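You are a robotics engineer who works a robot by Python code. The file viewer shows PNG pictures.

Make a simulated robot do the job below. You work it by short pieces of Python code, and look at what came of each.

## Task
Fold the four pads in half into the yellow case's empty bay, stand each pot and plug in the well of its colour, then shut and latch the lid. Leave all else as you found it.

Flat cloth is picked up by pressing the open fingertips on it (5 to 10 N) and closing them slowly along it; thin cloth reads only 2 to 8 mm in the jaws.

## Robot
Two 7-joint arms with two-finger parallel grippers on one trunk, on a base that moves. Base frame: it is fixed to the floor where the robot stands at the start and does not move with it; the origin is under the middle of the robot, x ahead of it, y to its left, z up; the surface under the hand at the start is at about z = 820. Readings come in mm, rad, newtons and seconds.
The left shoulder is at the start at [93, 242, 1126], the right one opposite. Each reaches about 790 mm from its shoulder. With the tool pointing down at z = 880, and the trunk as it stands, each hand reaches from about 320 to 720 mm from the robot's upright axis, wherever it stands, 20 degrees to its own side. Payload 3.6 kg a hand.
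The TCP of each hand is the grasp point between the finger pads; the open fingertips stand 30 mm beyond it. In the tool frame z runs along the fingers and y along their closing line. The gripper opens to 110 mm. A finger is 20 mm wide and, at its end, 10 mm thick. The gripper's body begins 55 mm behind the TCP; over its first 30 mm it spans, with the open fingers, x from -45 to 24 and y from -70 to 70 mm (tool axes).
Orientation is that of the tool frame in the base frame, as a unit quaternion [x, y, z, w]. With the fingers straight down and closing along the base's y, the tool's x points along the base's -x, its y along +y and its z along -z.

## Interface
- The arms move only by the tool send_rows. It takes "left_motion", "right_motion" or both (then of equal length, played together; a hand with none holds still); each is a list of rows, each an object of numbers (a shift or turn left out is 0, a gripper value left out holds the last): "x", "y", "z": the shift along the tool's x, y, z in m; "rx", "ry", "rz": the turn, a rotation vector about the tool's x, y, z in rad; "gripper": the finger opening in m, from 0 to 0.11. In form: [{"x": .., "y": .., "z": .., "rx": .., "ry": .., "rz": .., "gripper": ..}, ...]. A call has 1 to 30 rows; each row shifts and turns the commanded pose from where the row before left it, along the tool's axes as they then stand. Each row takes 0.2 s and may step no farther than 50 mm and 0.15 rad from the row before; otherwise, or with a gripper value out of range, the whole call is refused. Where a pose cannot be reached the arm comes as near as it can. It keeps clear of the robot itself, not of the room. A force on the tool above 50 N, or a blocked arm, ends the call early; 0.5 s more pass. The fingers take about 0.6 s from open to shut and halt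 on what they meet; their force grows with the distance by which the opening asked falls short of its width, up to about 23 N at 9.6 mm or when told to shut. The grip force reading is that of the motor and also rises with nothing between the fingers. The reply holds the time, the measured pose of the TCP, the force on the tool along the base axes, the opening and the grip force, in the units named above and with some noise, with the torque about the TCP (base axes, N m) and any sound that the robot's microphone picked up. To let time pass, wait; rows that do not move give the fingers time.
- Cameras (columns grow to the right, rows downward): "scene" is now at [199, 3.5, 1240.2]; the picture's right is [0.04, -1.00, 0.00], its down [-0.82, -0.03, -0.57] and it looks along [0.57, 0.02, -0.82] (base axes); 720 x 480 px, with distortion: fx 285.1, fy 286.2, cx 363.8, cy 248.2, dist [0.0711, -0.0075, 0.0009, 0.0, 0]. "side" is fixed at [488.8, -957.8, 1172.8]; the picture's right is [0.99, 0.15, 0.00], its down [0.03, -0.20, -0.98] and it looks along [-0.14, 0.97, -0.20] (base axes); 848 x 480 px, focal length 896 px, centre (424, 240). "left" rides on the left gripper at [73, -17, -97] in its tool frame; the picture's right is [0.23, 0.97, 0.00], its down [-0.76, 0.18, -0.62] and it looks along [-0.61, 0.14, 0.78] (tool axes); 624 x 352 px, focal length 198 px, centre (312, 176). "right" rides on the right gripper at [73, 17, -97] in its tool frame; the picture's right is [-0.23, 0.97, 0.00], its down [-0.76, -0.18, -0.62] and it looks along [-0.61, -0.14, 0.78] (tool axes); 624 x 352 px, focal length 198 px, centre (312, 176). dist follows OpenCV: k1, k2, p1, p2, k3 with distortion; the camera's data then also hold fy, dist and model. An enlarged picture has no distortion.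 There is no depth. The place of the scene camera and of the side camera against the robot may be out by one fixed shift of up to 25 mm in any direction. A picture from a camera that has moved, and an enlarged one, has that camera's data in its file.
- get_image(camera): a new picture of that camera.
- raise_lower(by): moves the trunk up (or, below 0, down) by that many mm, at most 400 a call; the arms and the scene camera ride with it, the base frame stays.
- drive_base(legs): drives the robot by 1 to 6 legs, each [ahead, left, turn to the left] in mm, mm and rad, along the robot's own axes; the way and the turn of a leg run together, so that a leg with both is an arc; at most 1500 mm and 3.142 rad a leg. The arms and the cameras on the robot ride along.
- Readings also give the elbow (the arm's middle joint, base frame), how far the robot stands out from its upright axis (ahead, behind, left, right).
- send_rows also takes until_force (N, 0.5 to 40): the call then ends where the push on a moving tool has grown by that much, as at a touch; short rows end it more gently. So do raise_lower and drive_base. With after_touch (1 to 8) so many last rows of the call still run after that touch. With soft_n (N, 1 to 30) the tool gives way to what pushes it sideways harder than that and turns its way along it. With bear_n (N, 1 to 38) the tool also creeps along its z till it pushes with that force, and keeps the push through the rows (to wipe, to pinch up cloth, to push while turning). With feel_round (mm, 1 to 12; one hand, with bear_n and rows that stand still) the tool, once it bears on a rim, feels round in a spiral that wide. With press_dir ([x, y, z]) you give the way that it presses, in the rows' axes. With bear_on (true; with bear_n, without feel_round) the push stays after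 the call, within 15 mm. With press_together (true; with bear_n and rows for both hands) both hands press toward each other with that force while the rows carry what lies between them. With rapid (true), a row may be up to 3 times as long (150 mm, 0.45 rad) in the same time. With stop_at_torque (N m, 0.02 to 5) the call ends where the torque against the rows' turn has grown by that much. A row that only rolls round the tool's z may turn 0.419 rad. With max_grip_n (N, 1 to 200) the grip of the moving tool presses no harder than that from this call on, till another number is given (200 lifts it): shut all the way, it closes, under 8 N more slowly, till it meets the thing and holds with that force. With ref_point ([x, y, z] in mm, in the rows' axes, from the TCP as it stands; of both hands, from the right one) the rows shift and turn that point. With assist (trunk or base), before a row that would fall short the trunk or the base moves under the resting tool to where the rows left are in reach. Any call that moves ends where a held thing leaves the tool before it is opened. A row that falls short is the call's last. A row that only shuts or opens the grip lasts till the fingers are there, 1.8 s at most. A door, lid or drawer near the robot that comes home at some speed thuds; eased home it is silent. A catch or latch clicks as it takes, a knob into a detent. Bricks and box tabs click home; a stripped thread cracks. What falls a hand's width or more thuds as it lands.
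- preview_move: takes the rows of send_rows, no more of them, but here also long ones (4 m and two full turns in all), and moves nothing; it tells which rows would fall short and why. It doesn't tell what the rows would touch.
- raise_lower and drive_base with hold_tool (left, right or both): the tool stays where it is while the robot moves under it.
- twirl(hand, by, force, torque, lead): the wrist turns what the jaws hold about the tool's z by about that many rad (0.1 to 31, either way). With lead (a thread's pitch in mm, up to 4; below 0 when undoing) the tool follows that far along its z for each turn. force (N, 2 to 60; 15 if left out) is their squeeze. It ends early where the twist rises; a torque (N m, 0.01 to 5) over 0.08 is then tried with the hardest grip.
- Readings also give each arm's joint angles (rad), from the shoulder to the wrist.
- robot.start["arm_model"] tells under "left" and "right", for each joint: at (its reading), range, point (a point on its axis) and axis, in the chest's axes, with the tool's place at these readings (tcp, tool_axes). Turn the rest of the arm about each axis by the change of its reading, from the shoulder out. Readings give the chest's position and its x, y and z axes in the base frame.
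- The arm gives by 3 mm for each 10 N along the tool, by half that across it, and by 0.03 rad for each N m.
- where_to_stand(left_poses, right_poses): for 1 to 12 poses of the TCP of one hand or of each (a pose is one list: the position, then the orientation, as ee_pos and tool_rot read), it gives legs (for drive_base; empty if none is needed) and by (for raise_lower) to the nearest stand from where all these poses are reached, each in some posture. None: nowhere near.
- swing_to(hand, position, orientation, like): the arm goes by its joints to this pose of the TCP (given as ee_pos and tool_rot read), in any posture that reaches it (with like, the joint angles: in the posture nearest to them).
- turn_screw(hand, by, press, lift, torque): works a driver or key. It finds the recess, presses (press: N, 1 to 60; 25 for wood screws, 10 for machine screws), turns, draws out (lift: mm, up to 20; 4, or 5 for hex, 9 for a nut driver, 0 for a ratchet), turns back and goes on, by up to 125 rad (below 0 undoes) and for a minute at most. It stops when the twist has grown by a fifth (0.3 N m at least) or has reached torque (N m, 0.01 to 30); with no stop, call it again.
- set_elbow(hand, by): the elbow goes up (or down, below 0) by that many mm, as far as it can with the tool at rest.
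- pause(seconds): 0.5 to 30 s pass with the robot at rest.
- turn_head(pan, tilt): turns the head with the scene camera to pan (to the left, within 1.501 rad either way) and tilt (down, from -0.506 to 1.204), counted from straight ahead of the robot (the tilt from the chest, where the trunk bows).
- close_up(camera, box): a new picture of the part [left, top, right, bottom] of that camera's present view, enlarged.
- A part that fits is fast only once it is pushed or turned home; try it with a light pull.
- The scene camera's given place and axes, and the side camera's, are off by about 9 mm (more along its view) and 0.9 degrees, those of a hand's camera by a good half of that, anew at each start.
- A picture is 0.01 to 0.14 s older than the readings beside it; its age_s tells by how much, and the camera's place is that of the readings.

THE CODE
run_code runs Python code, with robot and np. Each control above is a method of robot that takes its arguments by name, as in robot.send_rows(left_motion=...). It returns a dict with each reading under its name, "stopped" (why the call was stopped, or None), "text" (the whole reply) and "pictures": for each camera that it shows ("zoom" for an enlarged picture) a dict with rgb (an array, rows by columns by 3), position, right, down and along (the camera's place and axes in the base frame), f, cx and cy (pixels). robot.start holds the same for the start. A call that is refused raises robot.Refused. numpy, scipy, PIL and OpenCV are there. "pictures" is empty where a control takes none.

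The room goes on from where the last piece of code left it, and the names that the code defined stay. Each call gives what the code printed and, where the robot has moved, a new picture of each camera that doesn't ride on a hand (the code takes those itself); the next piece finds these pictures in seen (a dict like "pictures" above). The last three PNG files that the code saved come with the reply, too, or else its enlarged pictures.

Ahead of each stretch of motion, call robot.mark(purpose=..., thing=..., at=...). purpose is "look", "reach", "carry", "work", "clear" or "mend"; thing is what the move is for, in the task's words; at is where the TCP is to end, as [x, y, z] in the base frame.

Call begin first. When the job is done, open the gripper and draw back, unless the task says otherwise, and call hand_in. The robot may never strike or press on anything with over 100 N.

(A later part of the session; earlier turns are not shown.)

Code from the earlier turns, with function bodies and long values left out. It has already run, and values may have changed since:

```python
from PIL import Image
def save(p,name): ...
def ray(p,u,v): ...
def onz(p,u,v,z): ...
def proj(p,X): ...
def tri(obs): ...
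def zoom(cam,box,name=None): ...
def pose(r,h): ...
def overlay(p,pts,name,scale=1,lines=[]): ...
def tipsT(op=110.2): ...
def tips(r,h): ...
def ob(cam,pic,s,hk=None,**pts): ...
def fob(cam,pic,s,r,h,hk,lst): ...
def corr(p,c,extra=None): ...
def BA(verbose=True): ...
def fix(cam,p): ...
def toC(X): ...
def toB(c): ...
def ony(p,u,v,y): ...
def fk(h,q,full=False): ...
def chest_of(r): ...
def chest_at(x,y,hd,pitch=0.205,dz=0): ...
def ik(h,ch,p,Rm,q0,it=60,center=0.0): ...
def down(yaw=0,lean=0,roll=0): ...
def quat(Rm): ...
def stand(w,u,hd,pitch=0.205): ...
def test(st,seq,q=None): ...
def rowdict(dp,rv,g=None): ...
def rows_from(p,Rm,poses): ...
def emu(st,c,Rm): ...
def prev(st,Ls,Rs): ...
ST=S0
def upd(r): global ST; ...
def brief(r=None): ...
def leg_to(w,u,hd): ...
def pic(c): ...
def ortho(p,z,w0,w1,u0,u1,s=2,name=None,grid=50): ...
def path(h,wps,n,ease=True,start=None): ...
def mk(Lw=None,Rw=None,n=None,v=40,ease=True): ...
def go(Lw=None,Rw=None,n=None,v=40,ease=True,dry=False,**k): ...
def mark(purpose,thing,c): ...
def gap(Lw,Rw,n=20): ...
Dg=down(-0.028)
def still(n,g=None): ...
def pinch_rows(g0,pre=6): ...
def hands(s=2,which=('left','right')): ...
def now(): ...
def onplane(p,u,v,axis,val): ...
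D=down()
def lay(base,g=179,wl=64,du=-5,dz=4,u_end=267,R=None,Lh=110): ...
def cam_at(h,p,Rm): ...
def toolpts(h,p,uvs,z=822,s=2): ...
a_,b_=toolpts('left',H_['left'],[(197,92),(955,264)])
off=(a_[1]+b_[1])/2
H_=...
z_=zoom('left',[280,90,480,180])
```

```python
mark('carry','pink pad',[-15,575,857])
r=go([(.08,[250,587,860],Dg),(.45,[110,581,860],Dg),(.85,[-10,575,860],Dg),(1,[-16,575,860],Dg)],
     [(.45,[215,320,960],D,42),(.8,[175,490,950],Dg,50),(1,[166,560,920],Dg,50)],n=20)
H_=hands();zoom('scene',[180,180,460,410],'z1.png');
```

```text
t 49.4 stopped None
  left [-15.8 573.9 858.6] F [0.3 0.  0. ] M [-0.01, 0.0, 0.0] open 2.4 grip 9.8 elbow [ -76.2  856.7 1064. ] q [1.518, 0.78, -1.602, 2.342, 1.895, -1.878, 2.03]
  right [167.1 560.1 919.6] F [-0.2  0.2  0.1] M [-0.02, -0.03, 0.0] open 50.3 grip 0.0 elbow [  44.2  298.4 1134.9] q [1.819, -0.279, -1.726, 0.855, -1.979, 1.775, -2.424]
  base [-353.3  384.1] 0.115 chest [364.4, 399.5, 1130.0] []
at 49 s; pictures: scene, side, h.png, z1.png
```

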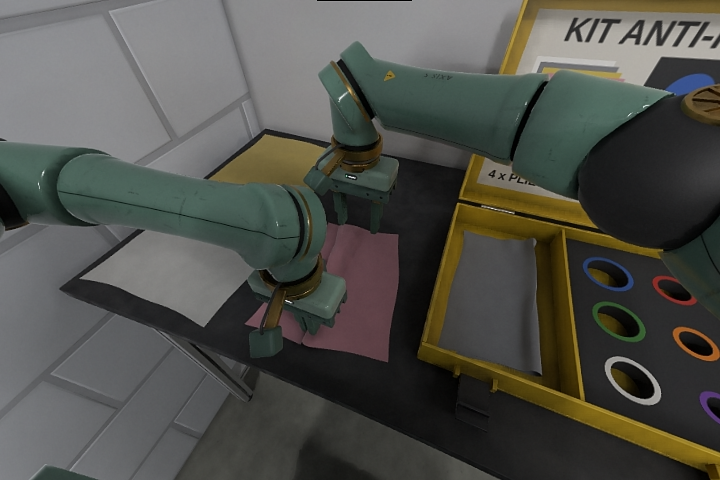

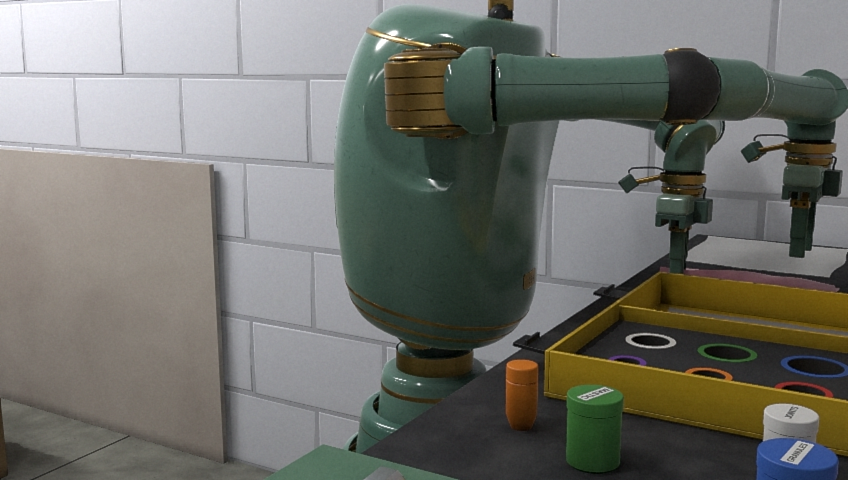

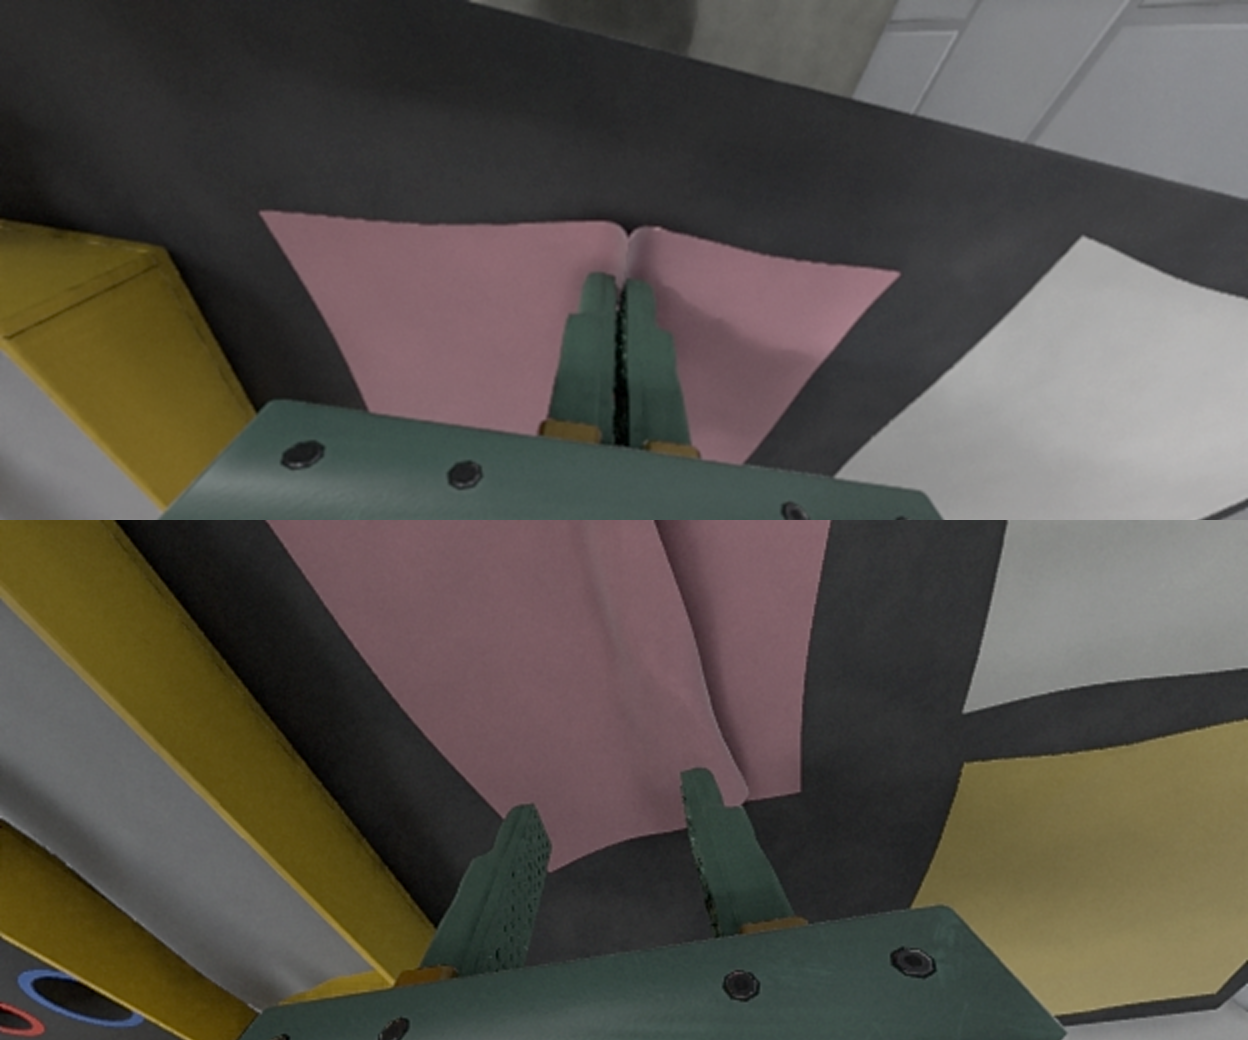

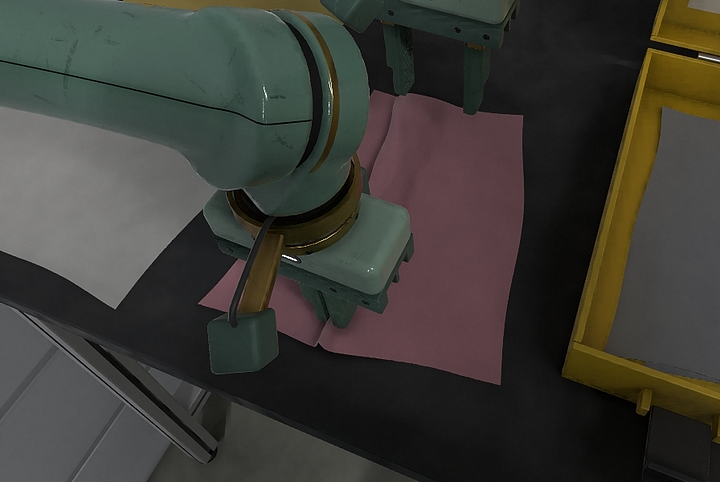

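```python
zr=zoom('right',[220,0,480,200]);zs=zoom('scene',[280,205,420,310])
i1=ortho(fix('scene',zs),822,40,260,440,700,2.4,grid=20);i2=ortho(fix('right',zr),824,40,260,440,700,2.4,grid=20)
Image.fromarray(np.hstack([i1,i2])).save('z1.png');overlay(zs,[],'z2.png',1.5);overlay(zoom('side',[660,230,848,320]),[],'z3.png',1.5);
```

```text
at 49 s; pictures: z1.png, z2.png, z3.png
```

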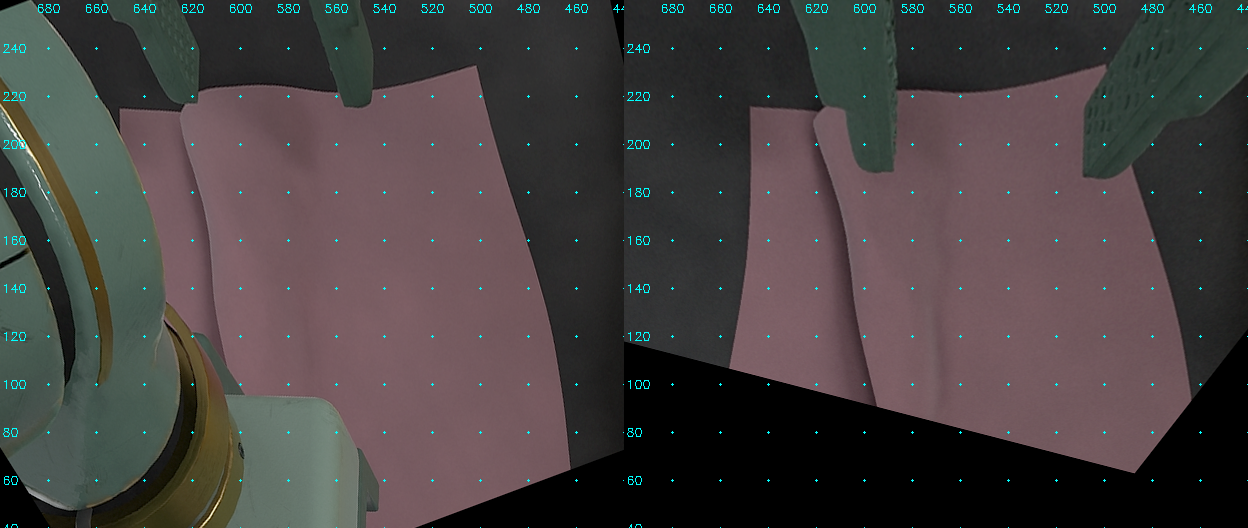

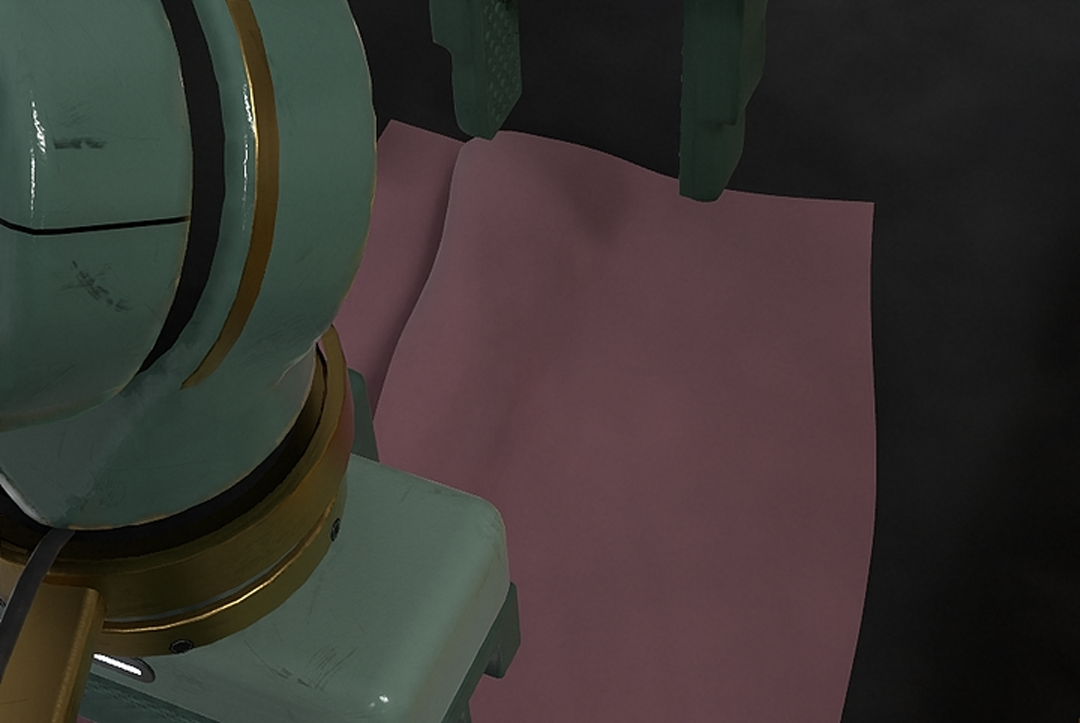

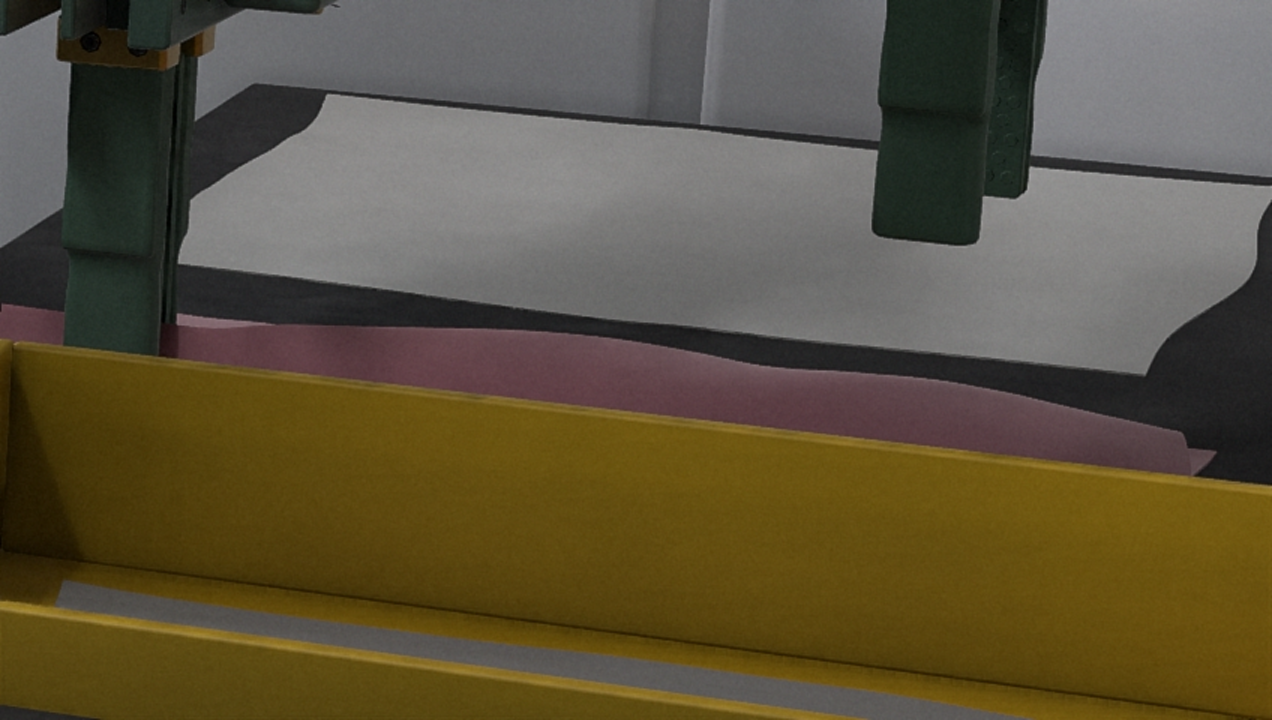

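```python
for lw,rw in[([18,566,858],[192,566,856]),([18,560,858],[192,575,856]),([25,560,858],[200,560,856])]:
    print(lw,rw);go([(1,lw,Dg)],[(1,rw,Dg)],dry=True)
```

```text
[18, 566, 858] [192, 566, 856]
PREVIEW 2 every row is in reach
[18, 560, 858] [192, 575, 856]
PREVIEW 2 right hand would fall short: row 2 (row 2: joint 2 at its end (1 is at the shoulder); short by 15.0 mm and 0.0 rad; the last pose is in reach with the trunk moved by -150.0 mm; with assist the robot looks for a place from which the rows are in reach)
[25, 560, 858] [200, 560, 856]
PREVIEW 2 every row is in reach
at 49 s; pictures: scene, side
```

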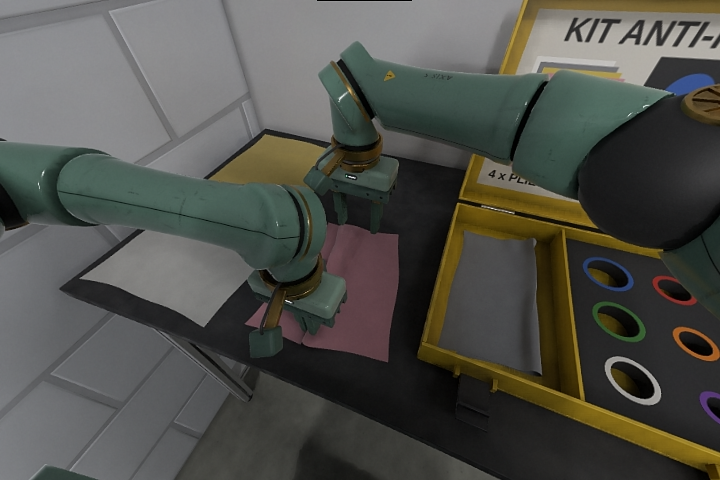

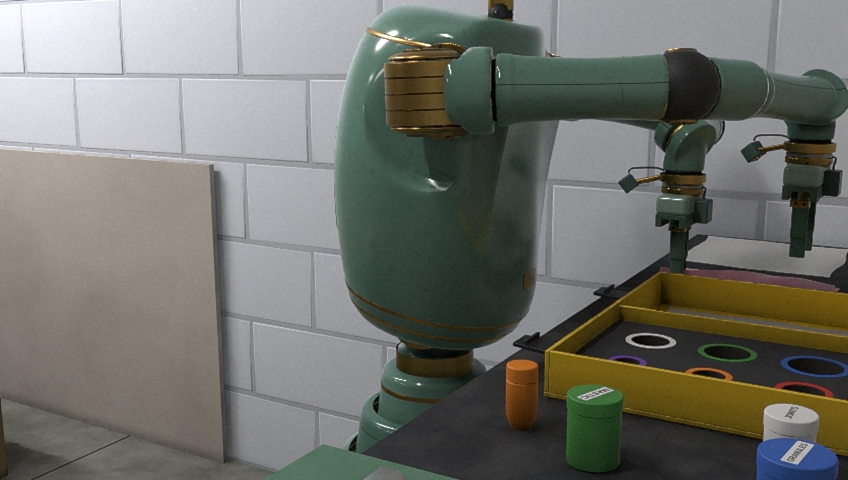

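```python
mark('mend','pink pad',[16,577,857])
r=go([(1,[16,577,857],Dg)],[(1,[190,560,905],Dg)],n=6)
def farview(w0=60,w1=300):
    zr=zoom('right',[150,0,520,220]);zs=zoom('scene',[260,190,440,340])
    i1=ortho(fix('scene',zs),822,w0,w1,420,700,2.2,grid=20);i2=ortho(fix('right',zr),824,w0,w1,420,700,2.2,grid=20)
    Image.fromarray(np.hstack([i1,i2])).save('z1.png');overlay(zs,[],'z2.png',1.3)
H_=hands();farview()
```

```text
t 50.9 stopped None
  left [ 16.2 577.1 856.6] F [0.1 0.5 0.1] M [-0.06, 0.03, -0.01] open 2.4 grip 9.8 elbow [ -72.7  853.8 1063. ] q [1.515, 0.764, -1.574, 2.234, 1.899, -1.861, 1.925]
  right [190.  560.3 905.2] F [-0.2  0.4  0.1] M [-0.05, -0.03, 0.0] open 50.3 grip 0.1 elbow [  34.8  317.  1122.2] q [1.78, -0.347, -1.752, 0.653, -1.967, 1.763, -2.552]
  base [-353.3  384.1] 0.117 chest [364.5, 399.6, 1130.0] []
at 51 s; pictures: scene, side, h.png, z1.png, z2.png
```

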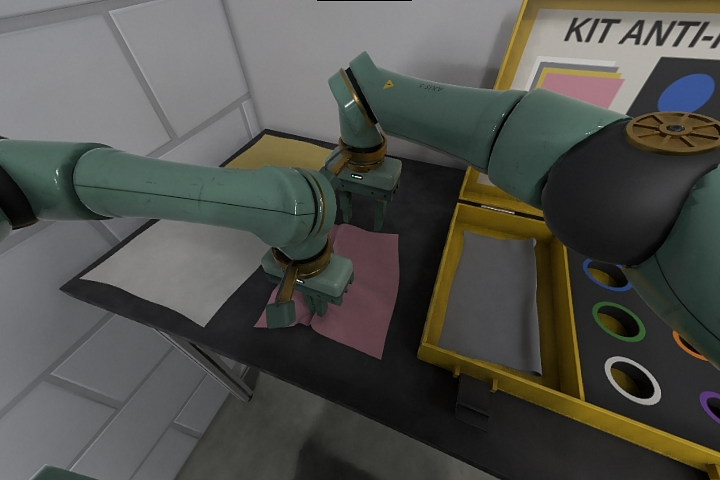

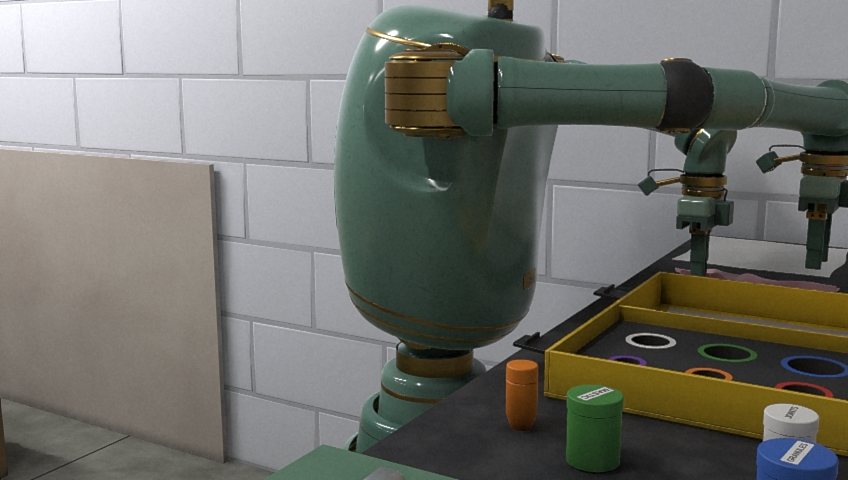

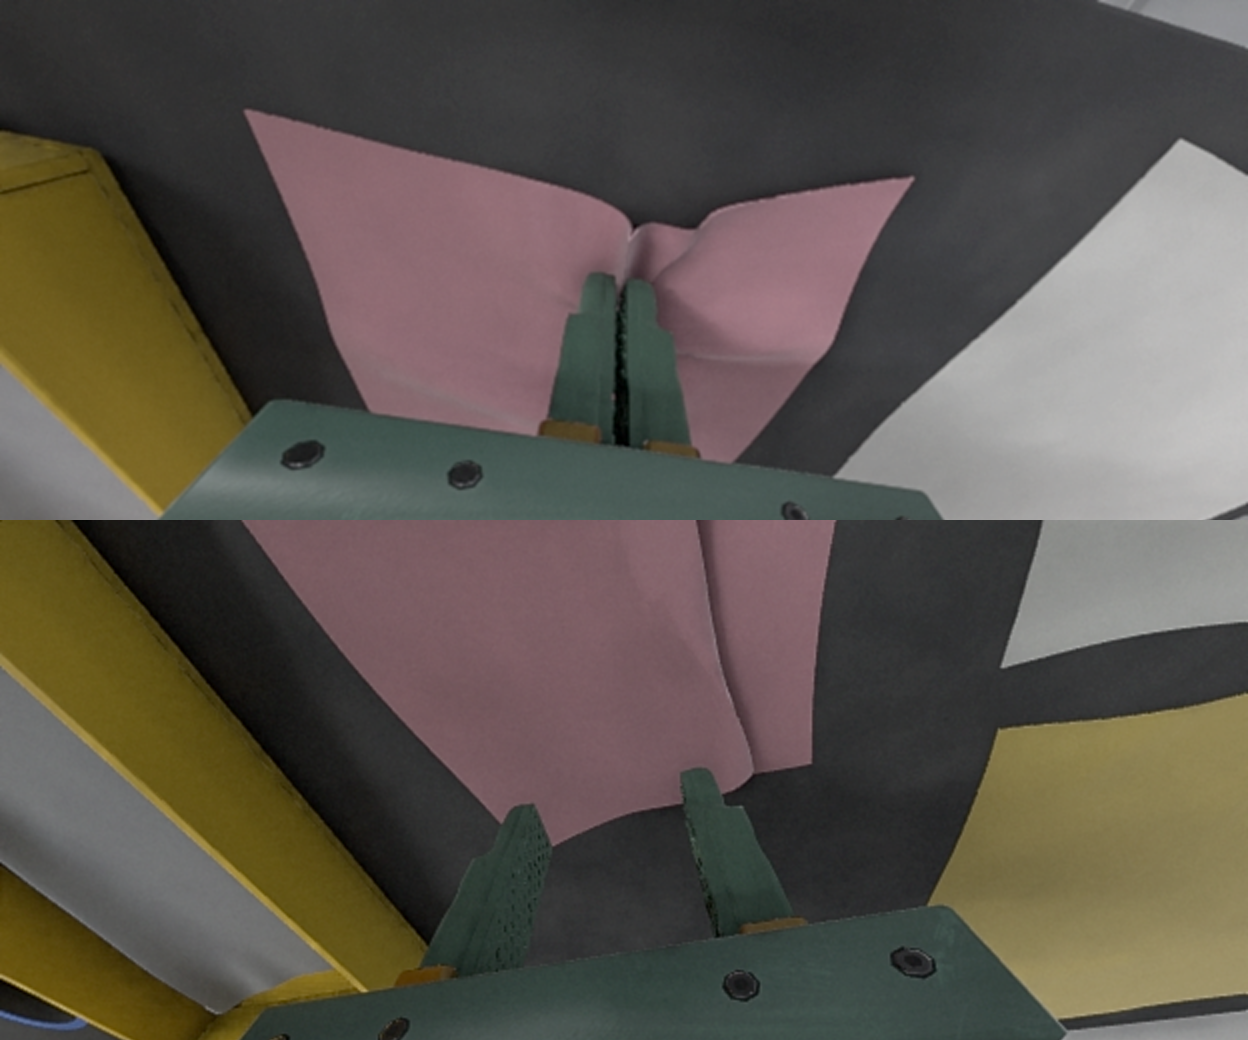

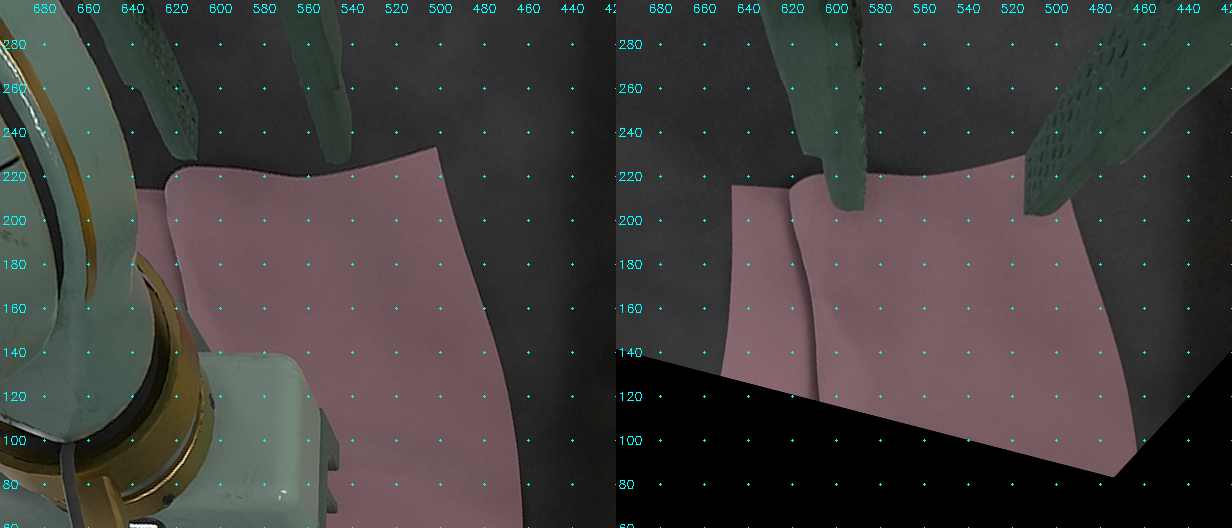

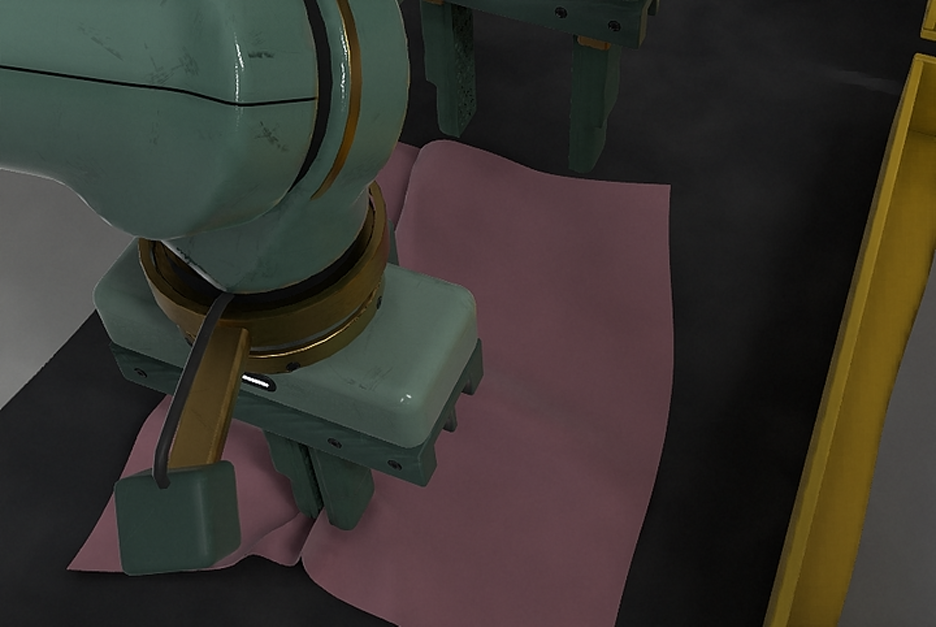

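```python
mark('mend','pink pad',[176,522,856])
r=go([(.7,[-17,576,857],Dg),(1,[-18,576,857],Dg)],[(.6,[178,527,880],D,24),(1,[176,522,861],D,20)],n=6)
c0=np.array([-18,576]);rel=np.array([176,522])-c0
def arc(a): return list(c0+[rel[0]*np.cos(a)+rel[1]*np.sin(a),-rel[0]*np.sin(a)+rel[1]*np.cos(a)])+[toC(ST['right_ee_pos'])[2]]
kw=mk(None,[((i+1)/4,arc(.1*(i+1)),down(-.04*(i+1))) for i in range(4)],n=9)
kw['right_motion']=still(4)+kw['right_motion']
print(robot.preview_move(**kw)['text'],arc(.4))
mark('mend','pink pad',arc(.4))
upd(robot.send_rows(**kw,bear_n=4));brief()
H_=hands();farview(0,260)
```

```text
t 52.6 stopped None
  left [-18.4 576.3 856.9] F [ 0.1 -0.1  0.3] M [0.01, -0.03, 0.0] open 2.4 grip 9.6 elbow [ -76.8  858.7 1063.9] q [1.525, 0.789, -1.614, 2.358, 1.883, -1.871, 2.033]
  right [175.9 522.  860.4] F [-0.2  0.   0.4] M [0.01, -0.04, 0.0] open 20.4 grip 0.1 elbow [  61.   259.9 1099.8] q [1.71, -0.145, -1.744, 1.009, -2.051, 1.672, -2.382]
  base [-353.3  384.1] 0.117 chest [364.9, 399.4, 1128.7] []
every row is in reach [np.float64(139.6572423518926), np.float64(450.715547915966), np.float64(860.4)]
t 55.6 stopped None
  left [-18.4 576.  856.8] F [0.2 0.  0.1] M [-0.02, 0.0, 0.0] open 2.4 grip 9.7 elbow [ -76.8  858.7 1063.9] q [1.524, 0.789, -1.614, 2.358, 1.881, -1.869, 2.033]
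  right [140.9 451.4 854.4] F [2.7 0.6 4.2] M [0.01, -0.13, -0.01] open 20.4 grip 0.0 elbow [  79.1  172.3 1098.9] q [1.71, 0.141, -1.742, 1.477, -2.117, 1.651, -2.021]
  base [-353.2  384. ] 0.115 chest [364.8, 399.3, 1128.8] []
at 56 s; pictures: scene, side, h.png, z1.png, z2.png
```

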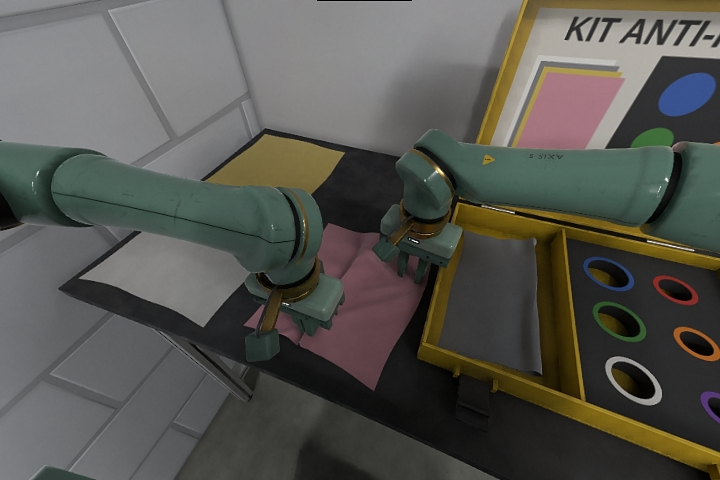

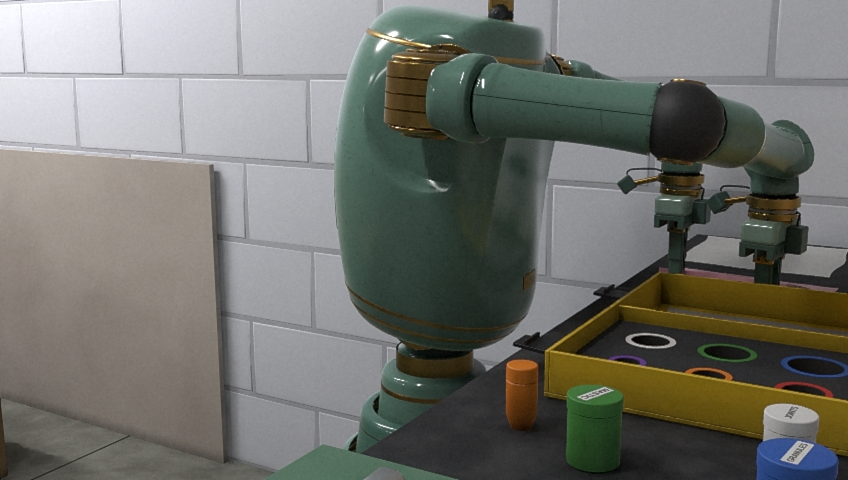

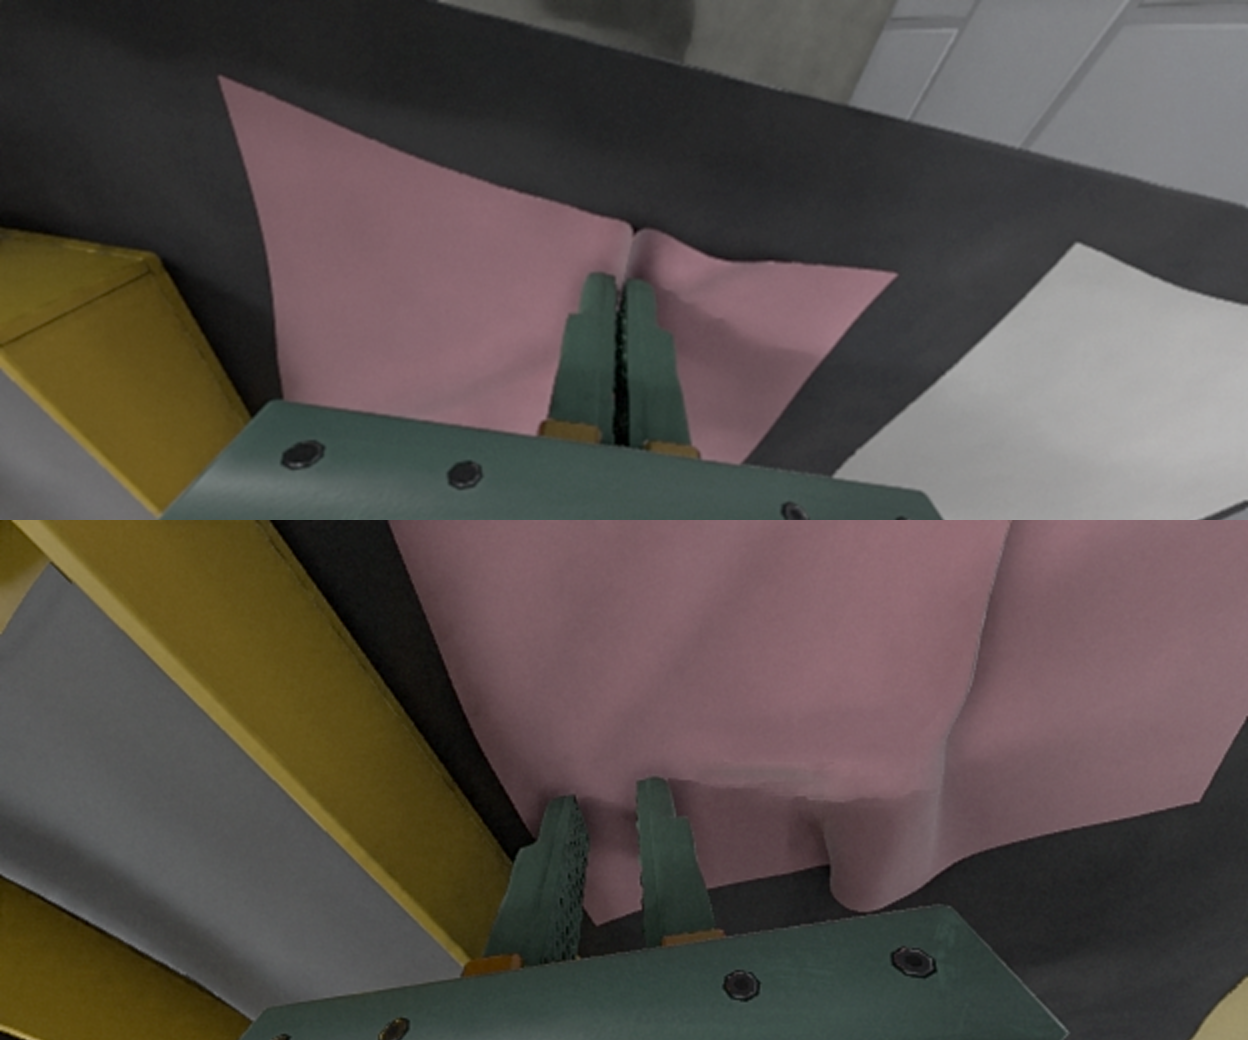

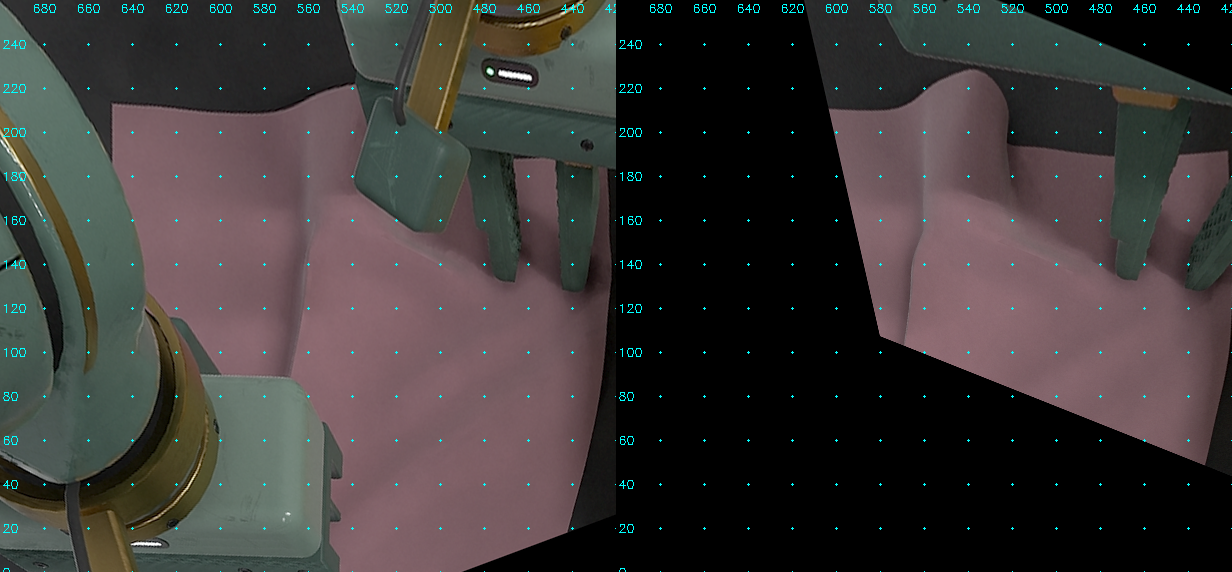

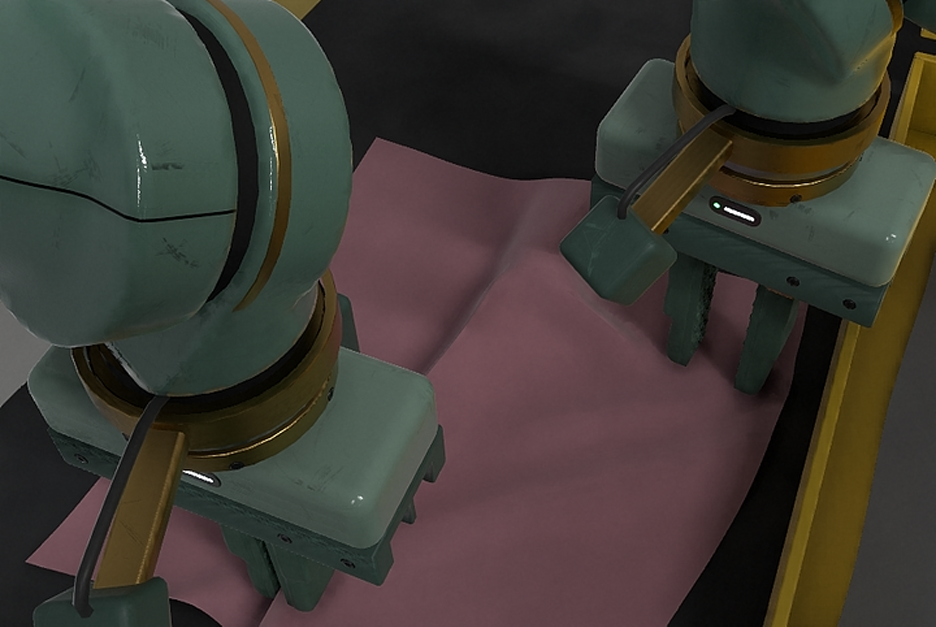

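```python
Dp=down(-0.18)
mark('reach','pink pad',[160,540,854])
r=go(None,[(.3,[143,456,885],down(-.17),30),(.7,[159,532,890],Dp,54),(1,[160,540,863],Dp,54)],n=8)
def tool_m(h):
    p,Rm=pose(ST,h);F=Rm.T@np.array(ST[h+'_contact_force']);M=Rm.T@np.array(ST[h+'_moment'])
    Mx=M[0]+0.03*F[1]
    return F,M,1000*Mx/F[2] if abs(F[2])>1 else None
upd(robot.send_rows(right_motion=still(5),bear_n=8));brief();print(tool_m('right'))
H_=hands(which=('right',));zoom('scene',[260,190,440,340],'z2.png');
```

```text
t 57.6 stopped None
  left [-18.5 576.3 856.9] F [0.2 0.3 0.1] M [-0.05, 0.01, -0.01] open 2.4 grip 9.8 elbow [ -76.8  858.7 1063.9] q [1.525, 0.789, -1.614, 2.358, 1.883, -1.869, 2.033]
  right [159.  539.5 860.3] F [-0.4  0.2  0.3] M [-0.04, -0.06, 0.01] open 54.1 grip 0.1 elbow [  55.   274.6 1101. ] q [1.714, -0.195, -1.756, 0.991, -2.035, 1.677, -2.171]
  base [-353.3  384.1] 0.117 chest [364.8, 399.6, 1128.8] []
t 58.7 stopped None
  left [-18.7 575.7 857.1] F [0.1 0.1 0.2] M [-0.03, 0.0, 0.0] open 2.4 grip 10.1 elbow [ -77.9  858.3 1064. ] q [1.524, 0.789, -1.614, 2.358, 1.881, -1.869, 2.032]
  right [159.3 539.1 853.9] F [-0.9 -1.5  9. ] M [0.15, -0.17, -0.02] open 54.1 grip 0.0 elbow [  55.5  273.7 1097. ] q [1.698, -0.194, -1.758, 0.991, -2.04, 1.656, -2.162]
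  base [-353.2  384. ] 0.115 chest [363.9, 399.3, 1129.1] []
(array([-0. , -1.7, -9. ]), array([-0.2, -0.1,  0. ]), np.float64(29.92556039379221))
at 59 s; pictures: scene, side, h.png, z2.png
```

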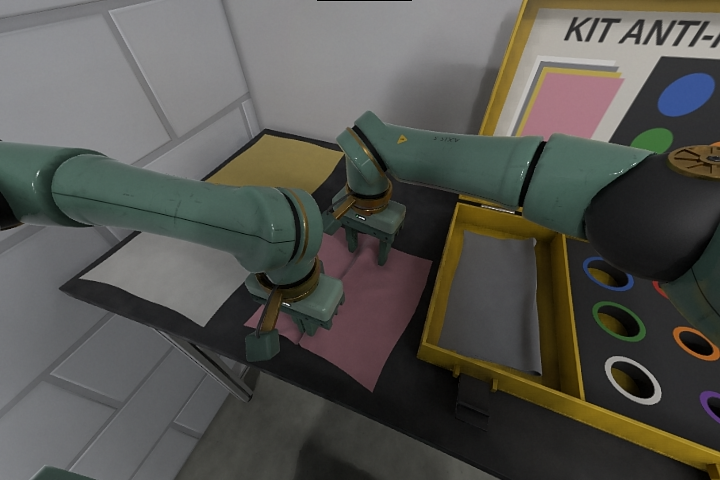

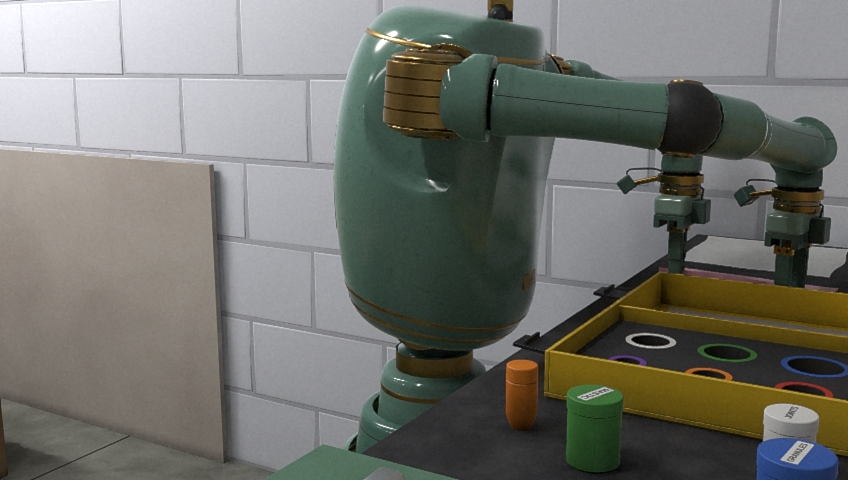

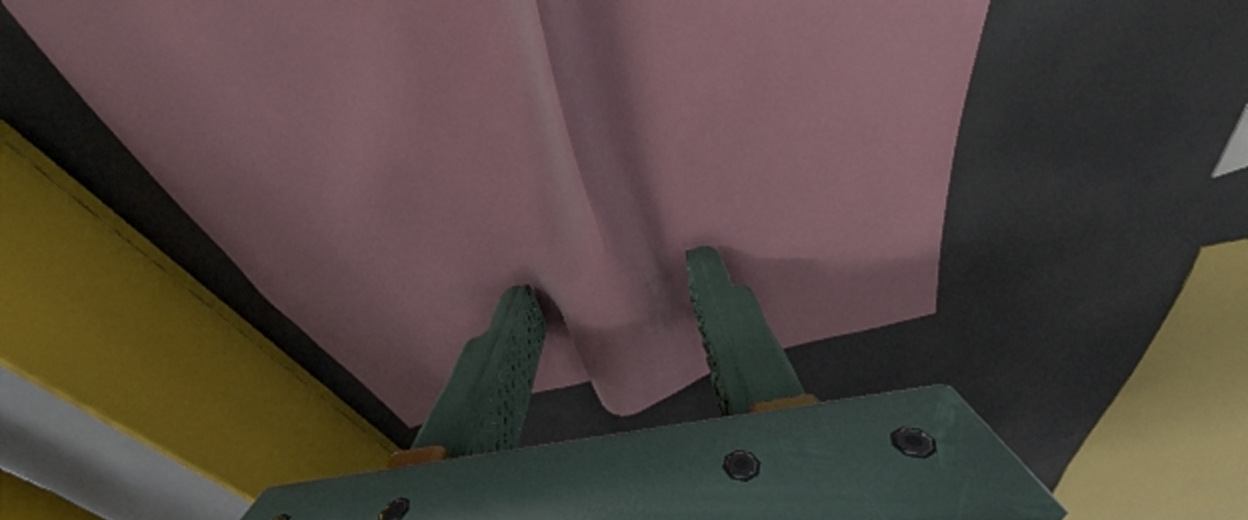

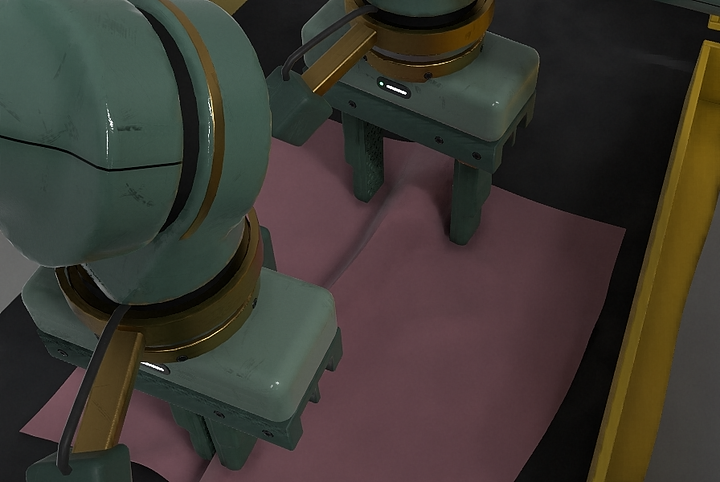

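```python
print(toolpts('right',H_['right'],[(411,427),(936,312)]))
mark('work','pink pad',[160,540,863])
rows=[rowdict([0,0,-5.5],[0,0,0],52),rowdict([0,0,-4.5],[0,0,0],46)]+[rowdict([0,0,0],[0,0,0],g) for g in(38,28,18,9,0)]
upd(robot.send_rows(right_motion=rows));brief()
H_=hands();zoom('scene',[260,190,440,340],'z2.png');
```

```text
[array([ -49.4, -110.1,   29.7]), array([-34.5, 115.5,  30.1])]
t 61.6 stopped None
  left [-18.3 576.1 856.9] F [-0.1  0.3  0.2] M [-0.04, -0.03, 0.0] open 2.4 grip 9.3 elbow [ -76.9  858.6 1064. ] q [1.524, 0.789, -1.614, 2.358, 1.883, -1.869, 2.033]
  right [158.7 539.4 860.4] F [-0.3  0.   0.4] M [0.0, -0.03, -0.01] open 9.2 grip 22.8 elbow [  55.1  274.8 1101.1] q [1.716, -0.195, -1.759, 0.997, -2.032, 1.674, -2.164]
  base [-353.3  384.1] 0.117 chest [364.7, 399.5, 1128.9] []
at 62 s; pictures: scene, side, h.png, z2.png
```

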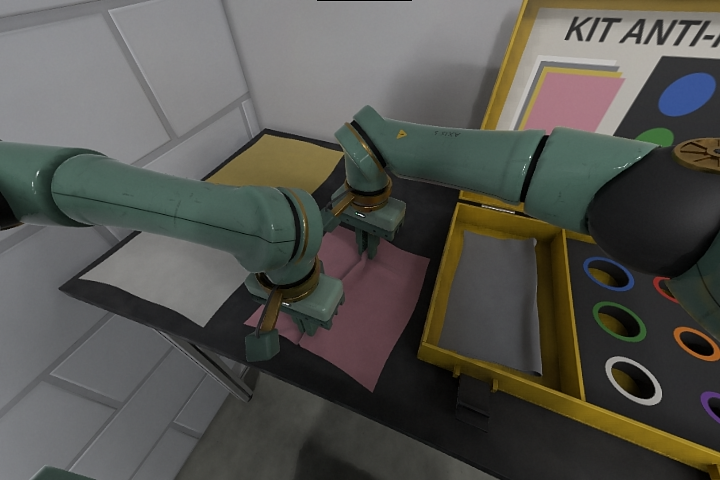

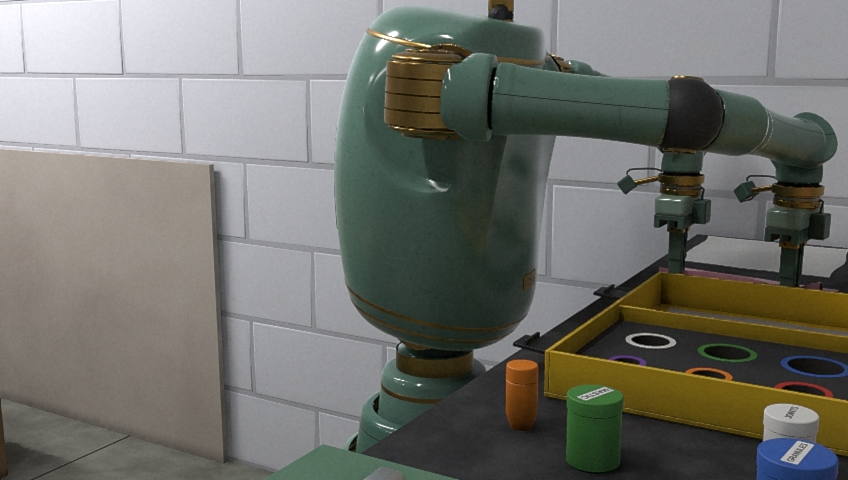

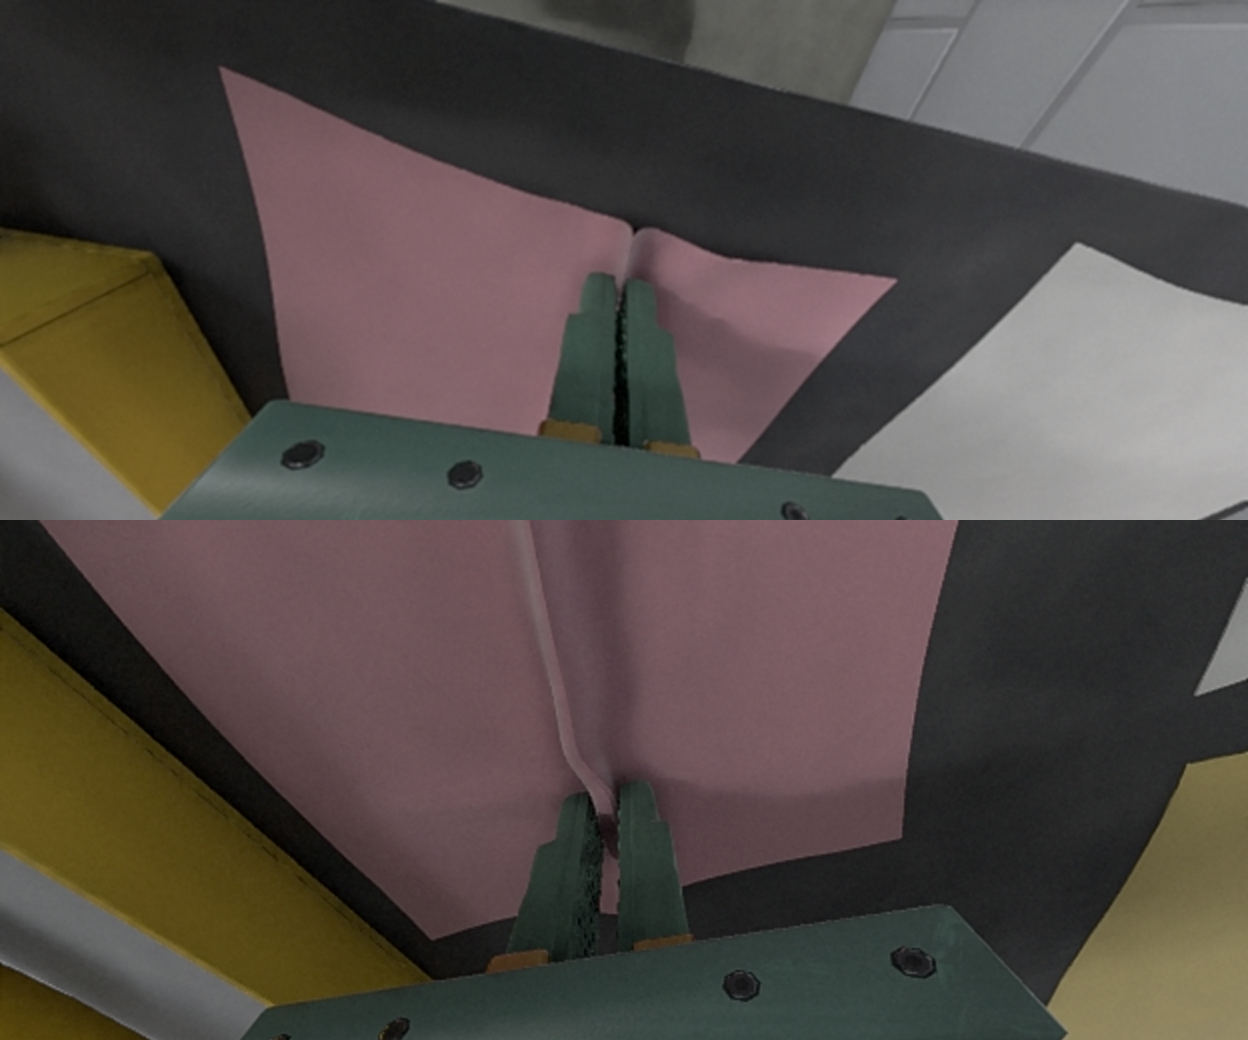

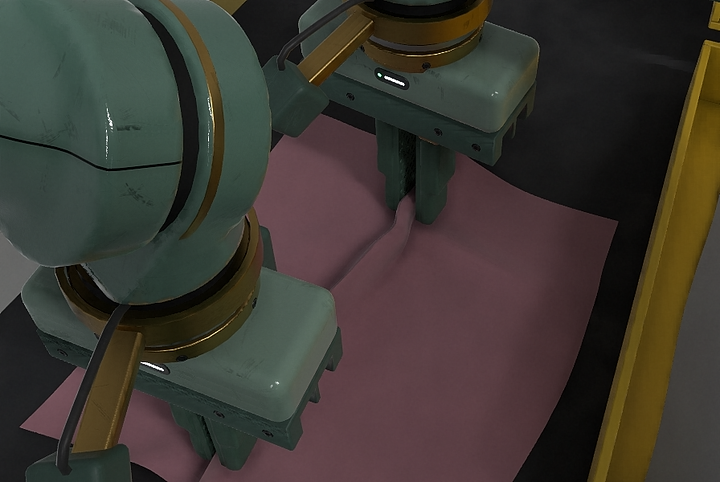

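```python
print(toolpts('right',H_['right'],[(432,419),(902,318)]))
def pair(t,w,u,z,yaw,g,dz,du=-5):
    R_=down(yaw);return (t,[w,u,z],R_),(t,[w+g*np.cos(yaw),u+g*np.sin(yaw)+du,z+dz],R_)
pp=[pair(.2,-16,574,915,-.15,179,3),pair(.42,5,545,1003,-.08,178,0),pair(.66,35,480,1028,-.02,177.5,0),pair(1,59,374,1018,0,177,0)]
mark('carry','pink pad',[59,374,1018])
r=go([p[0] for p in pp],[p[1] for p in pp],v=30)
H_=hands();zoom('scene',[330,60,660,400],'z1.png');zoom('side',[600,60,848,330],'z2.png');
```

```text
[array([ -52.6, -104.2,   37. ]), array([-38.6, 106.8,  35.7])]
t 66.2 stopped None
  left [  59.6  373.  1018. ] F [0.2 0.1 0.1] M [-0.03, -0.01, -0.01] open 2.4 grip 9.7 elbow [  17.2  657.2 1199.1] q [2.007, 0.063, -1.546, 1.695, 2.435, -1.936, 2.155]
  right [ 236.6  368.2 1017.9] F [-0.2  0.3  0. ] M [-0.03, -0.01, 0.0] open 9.2 grip 22.6 elbow [  71.   130.3 1202. ] q [2.042, 0.272, -1.74, 1.239, -1.902, 1.901, -2.697]
  base [-353.3  384.1] 0.117 chest [364.4, 399.1, 1129.5] []
at 67 s; pictures: scene, side, h.png, z1.png, z2.png
```

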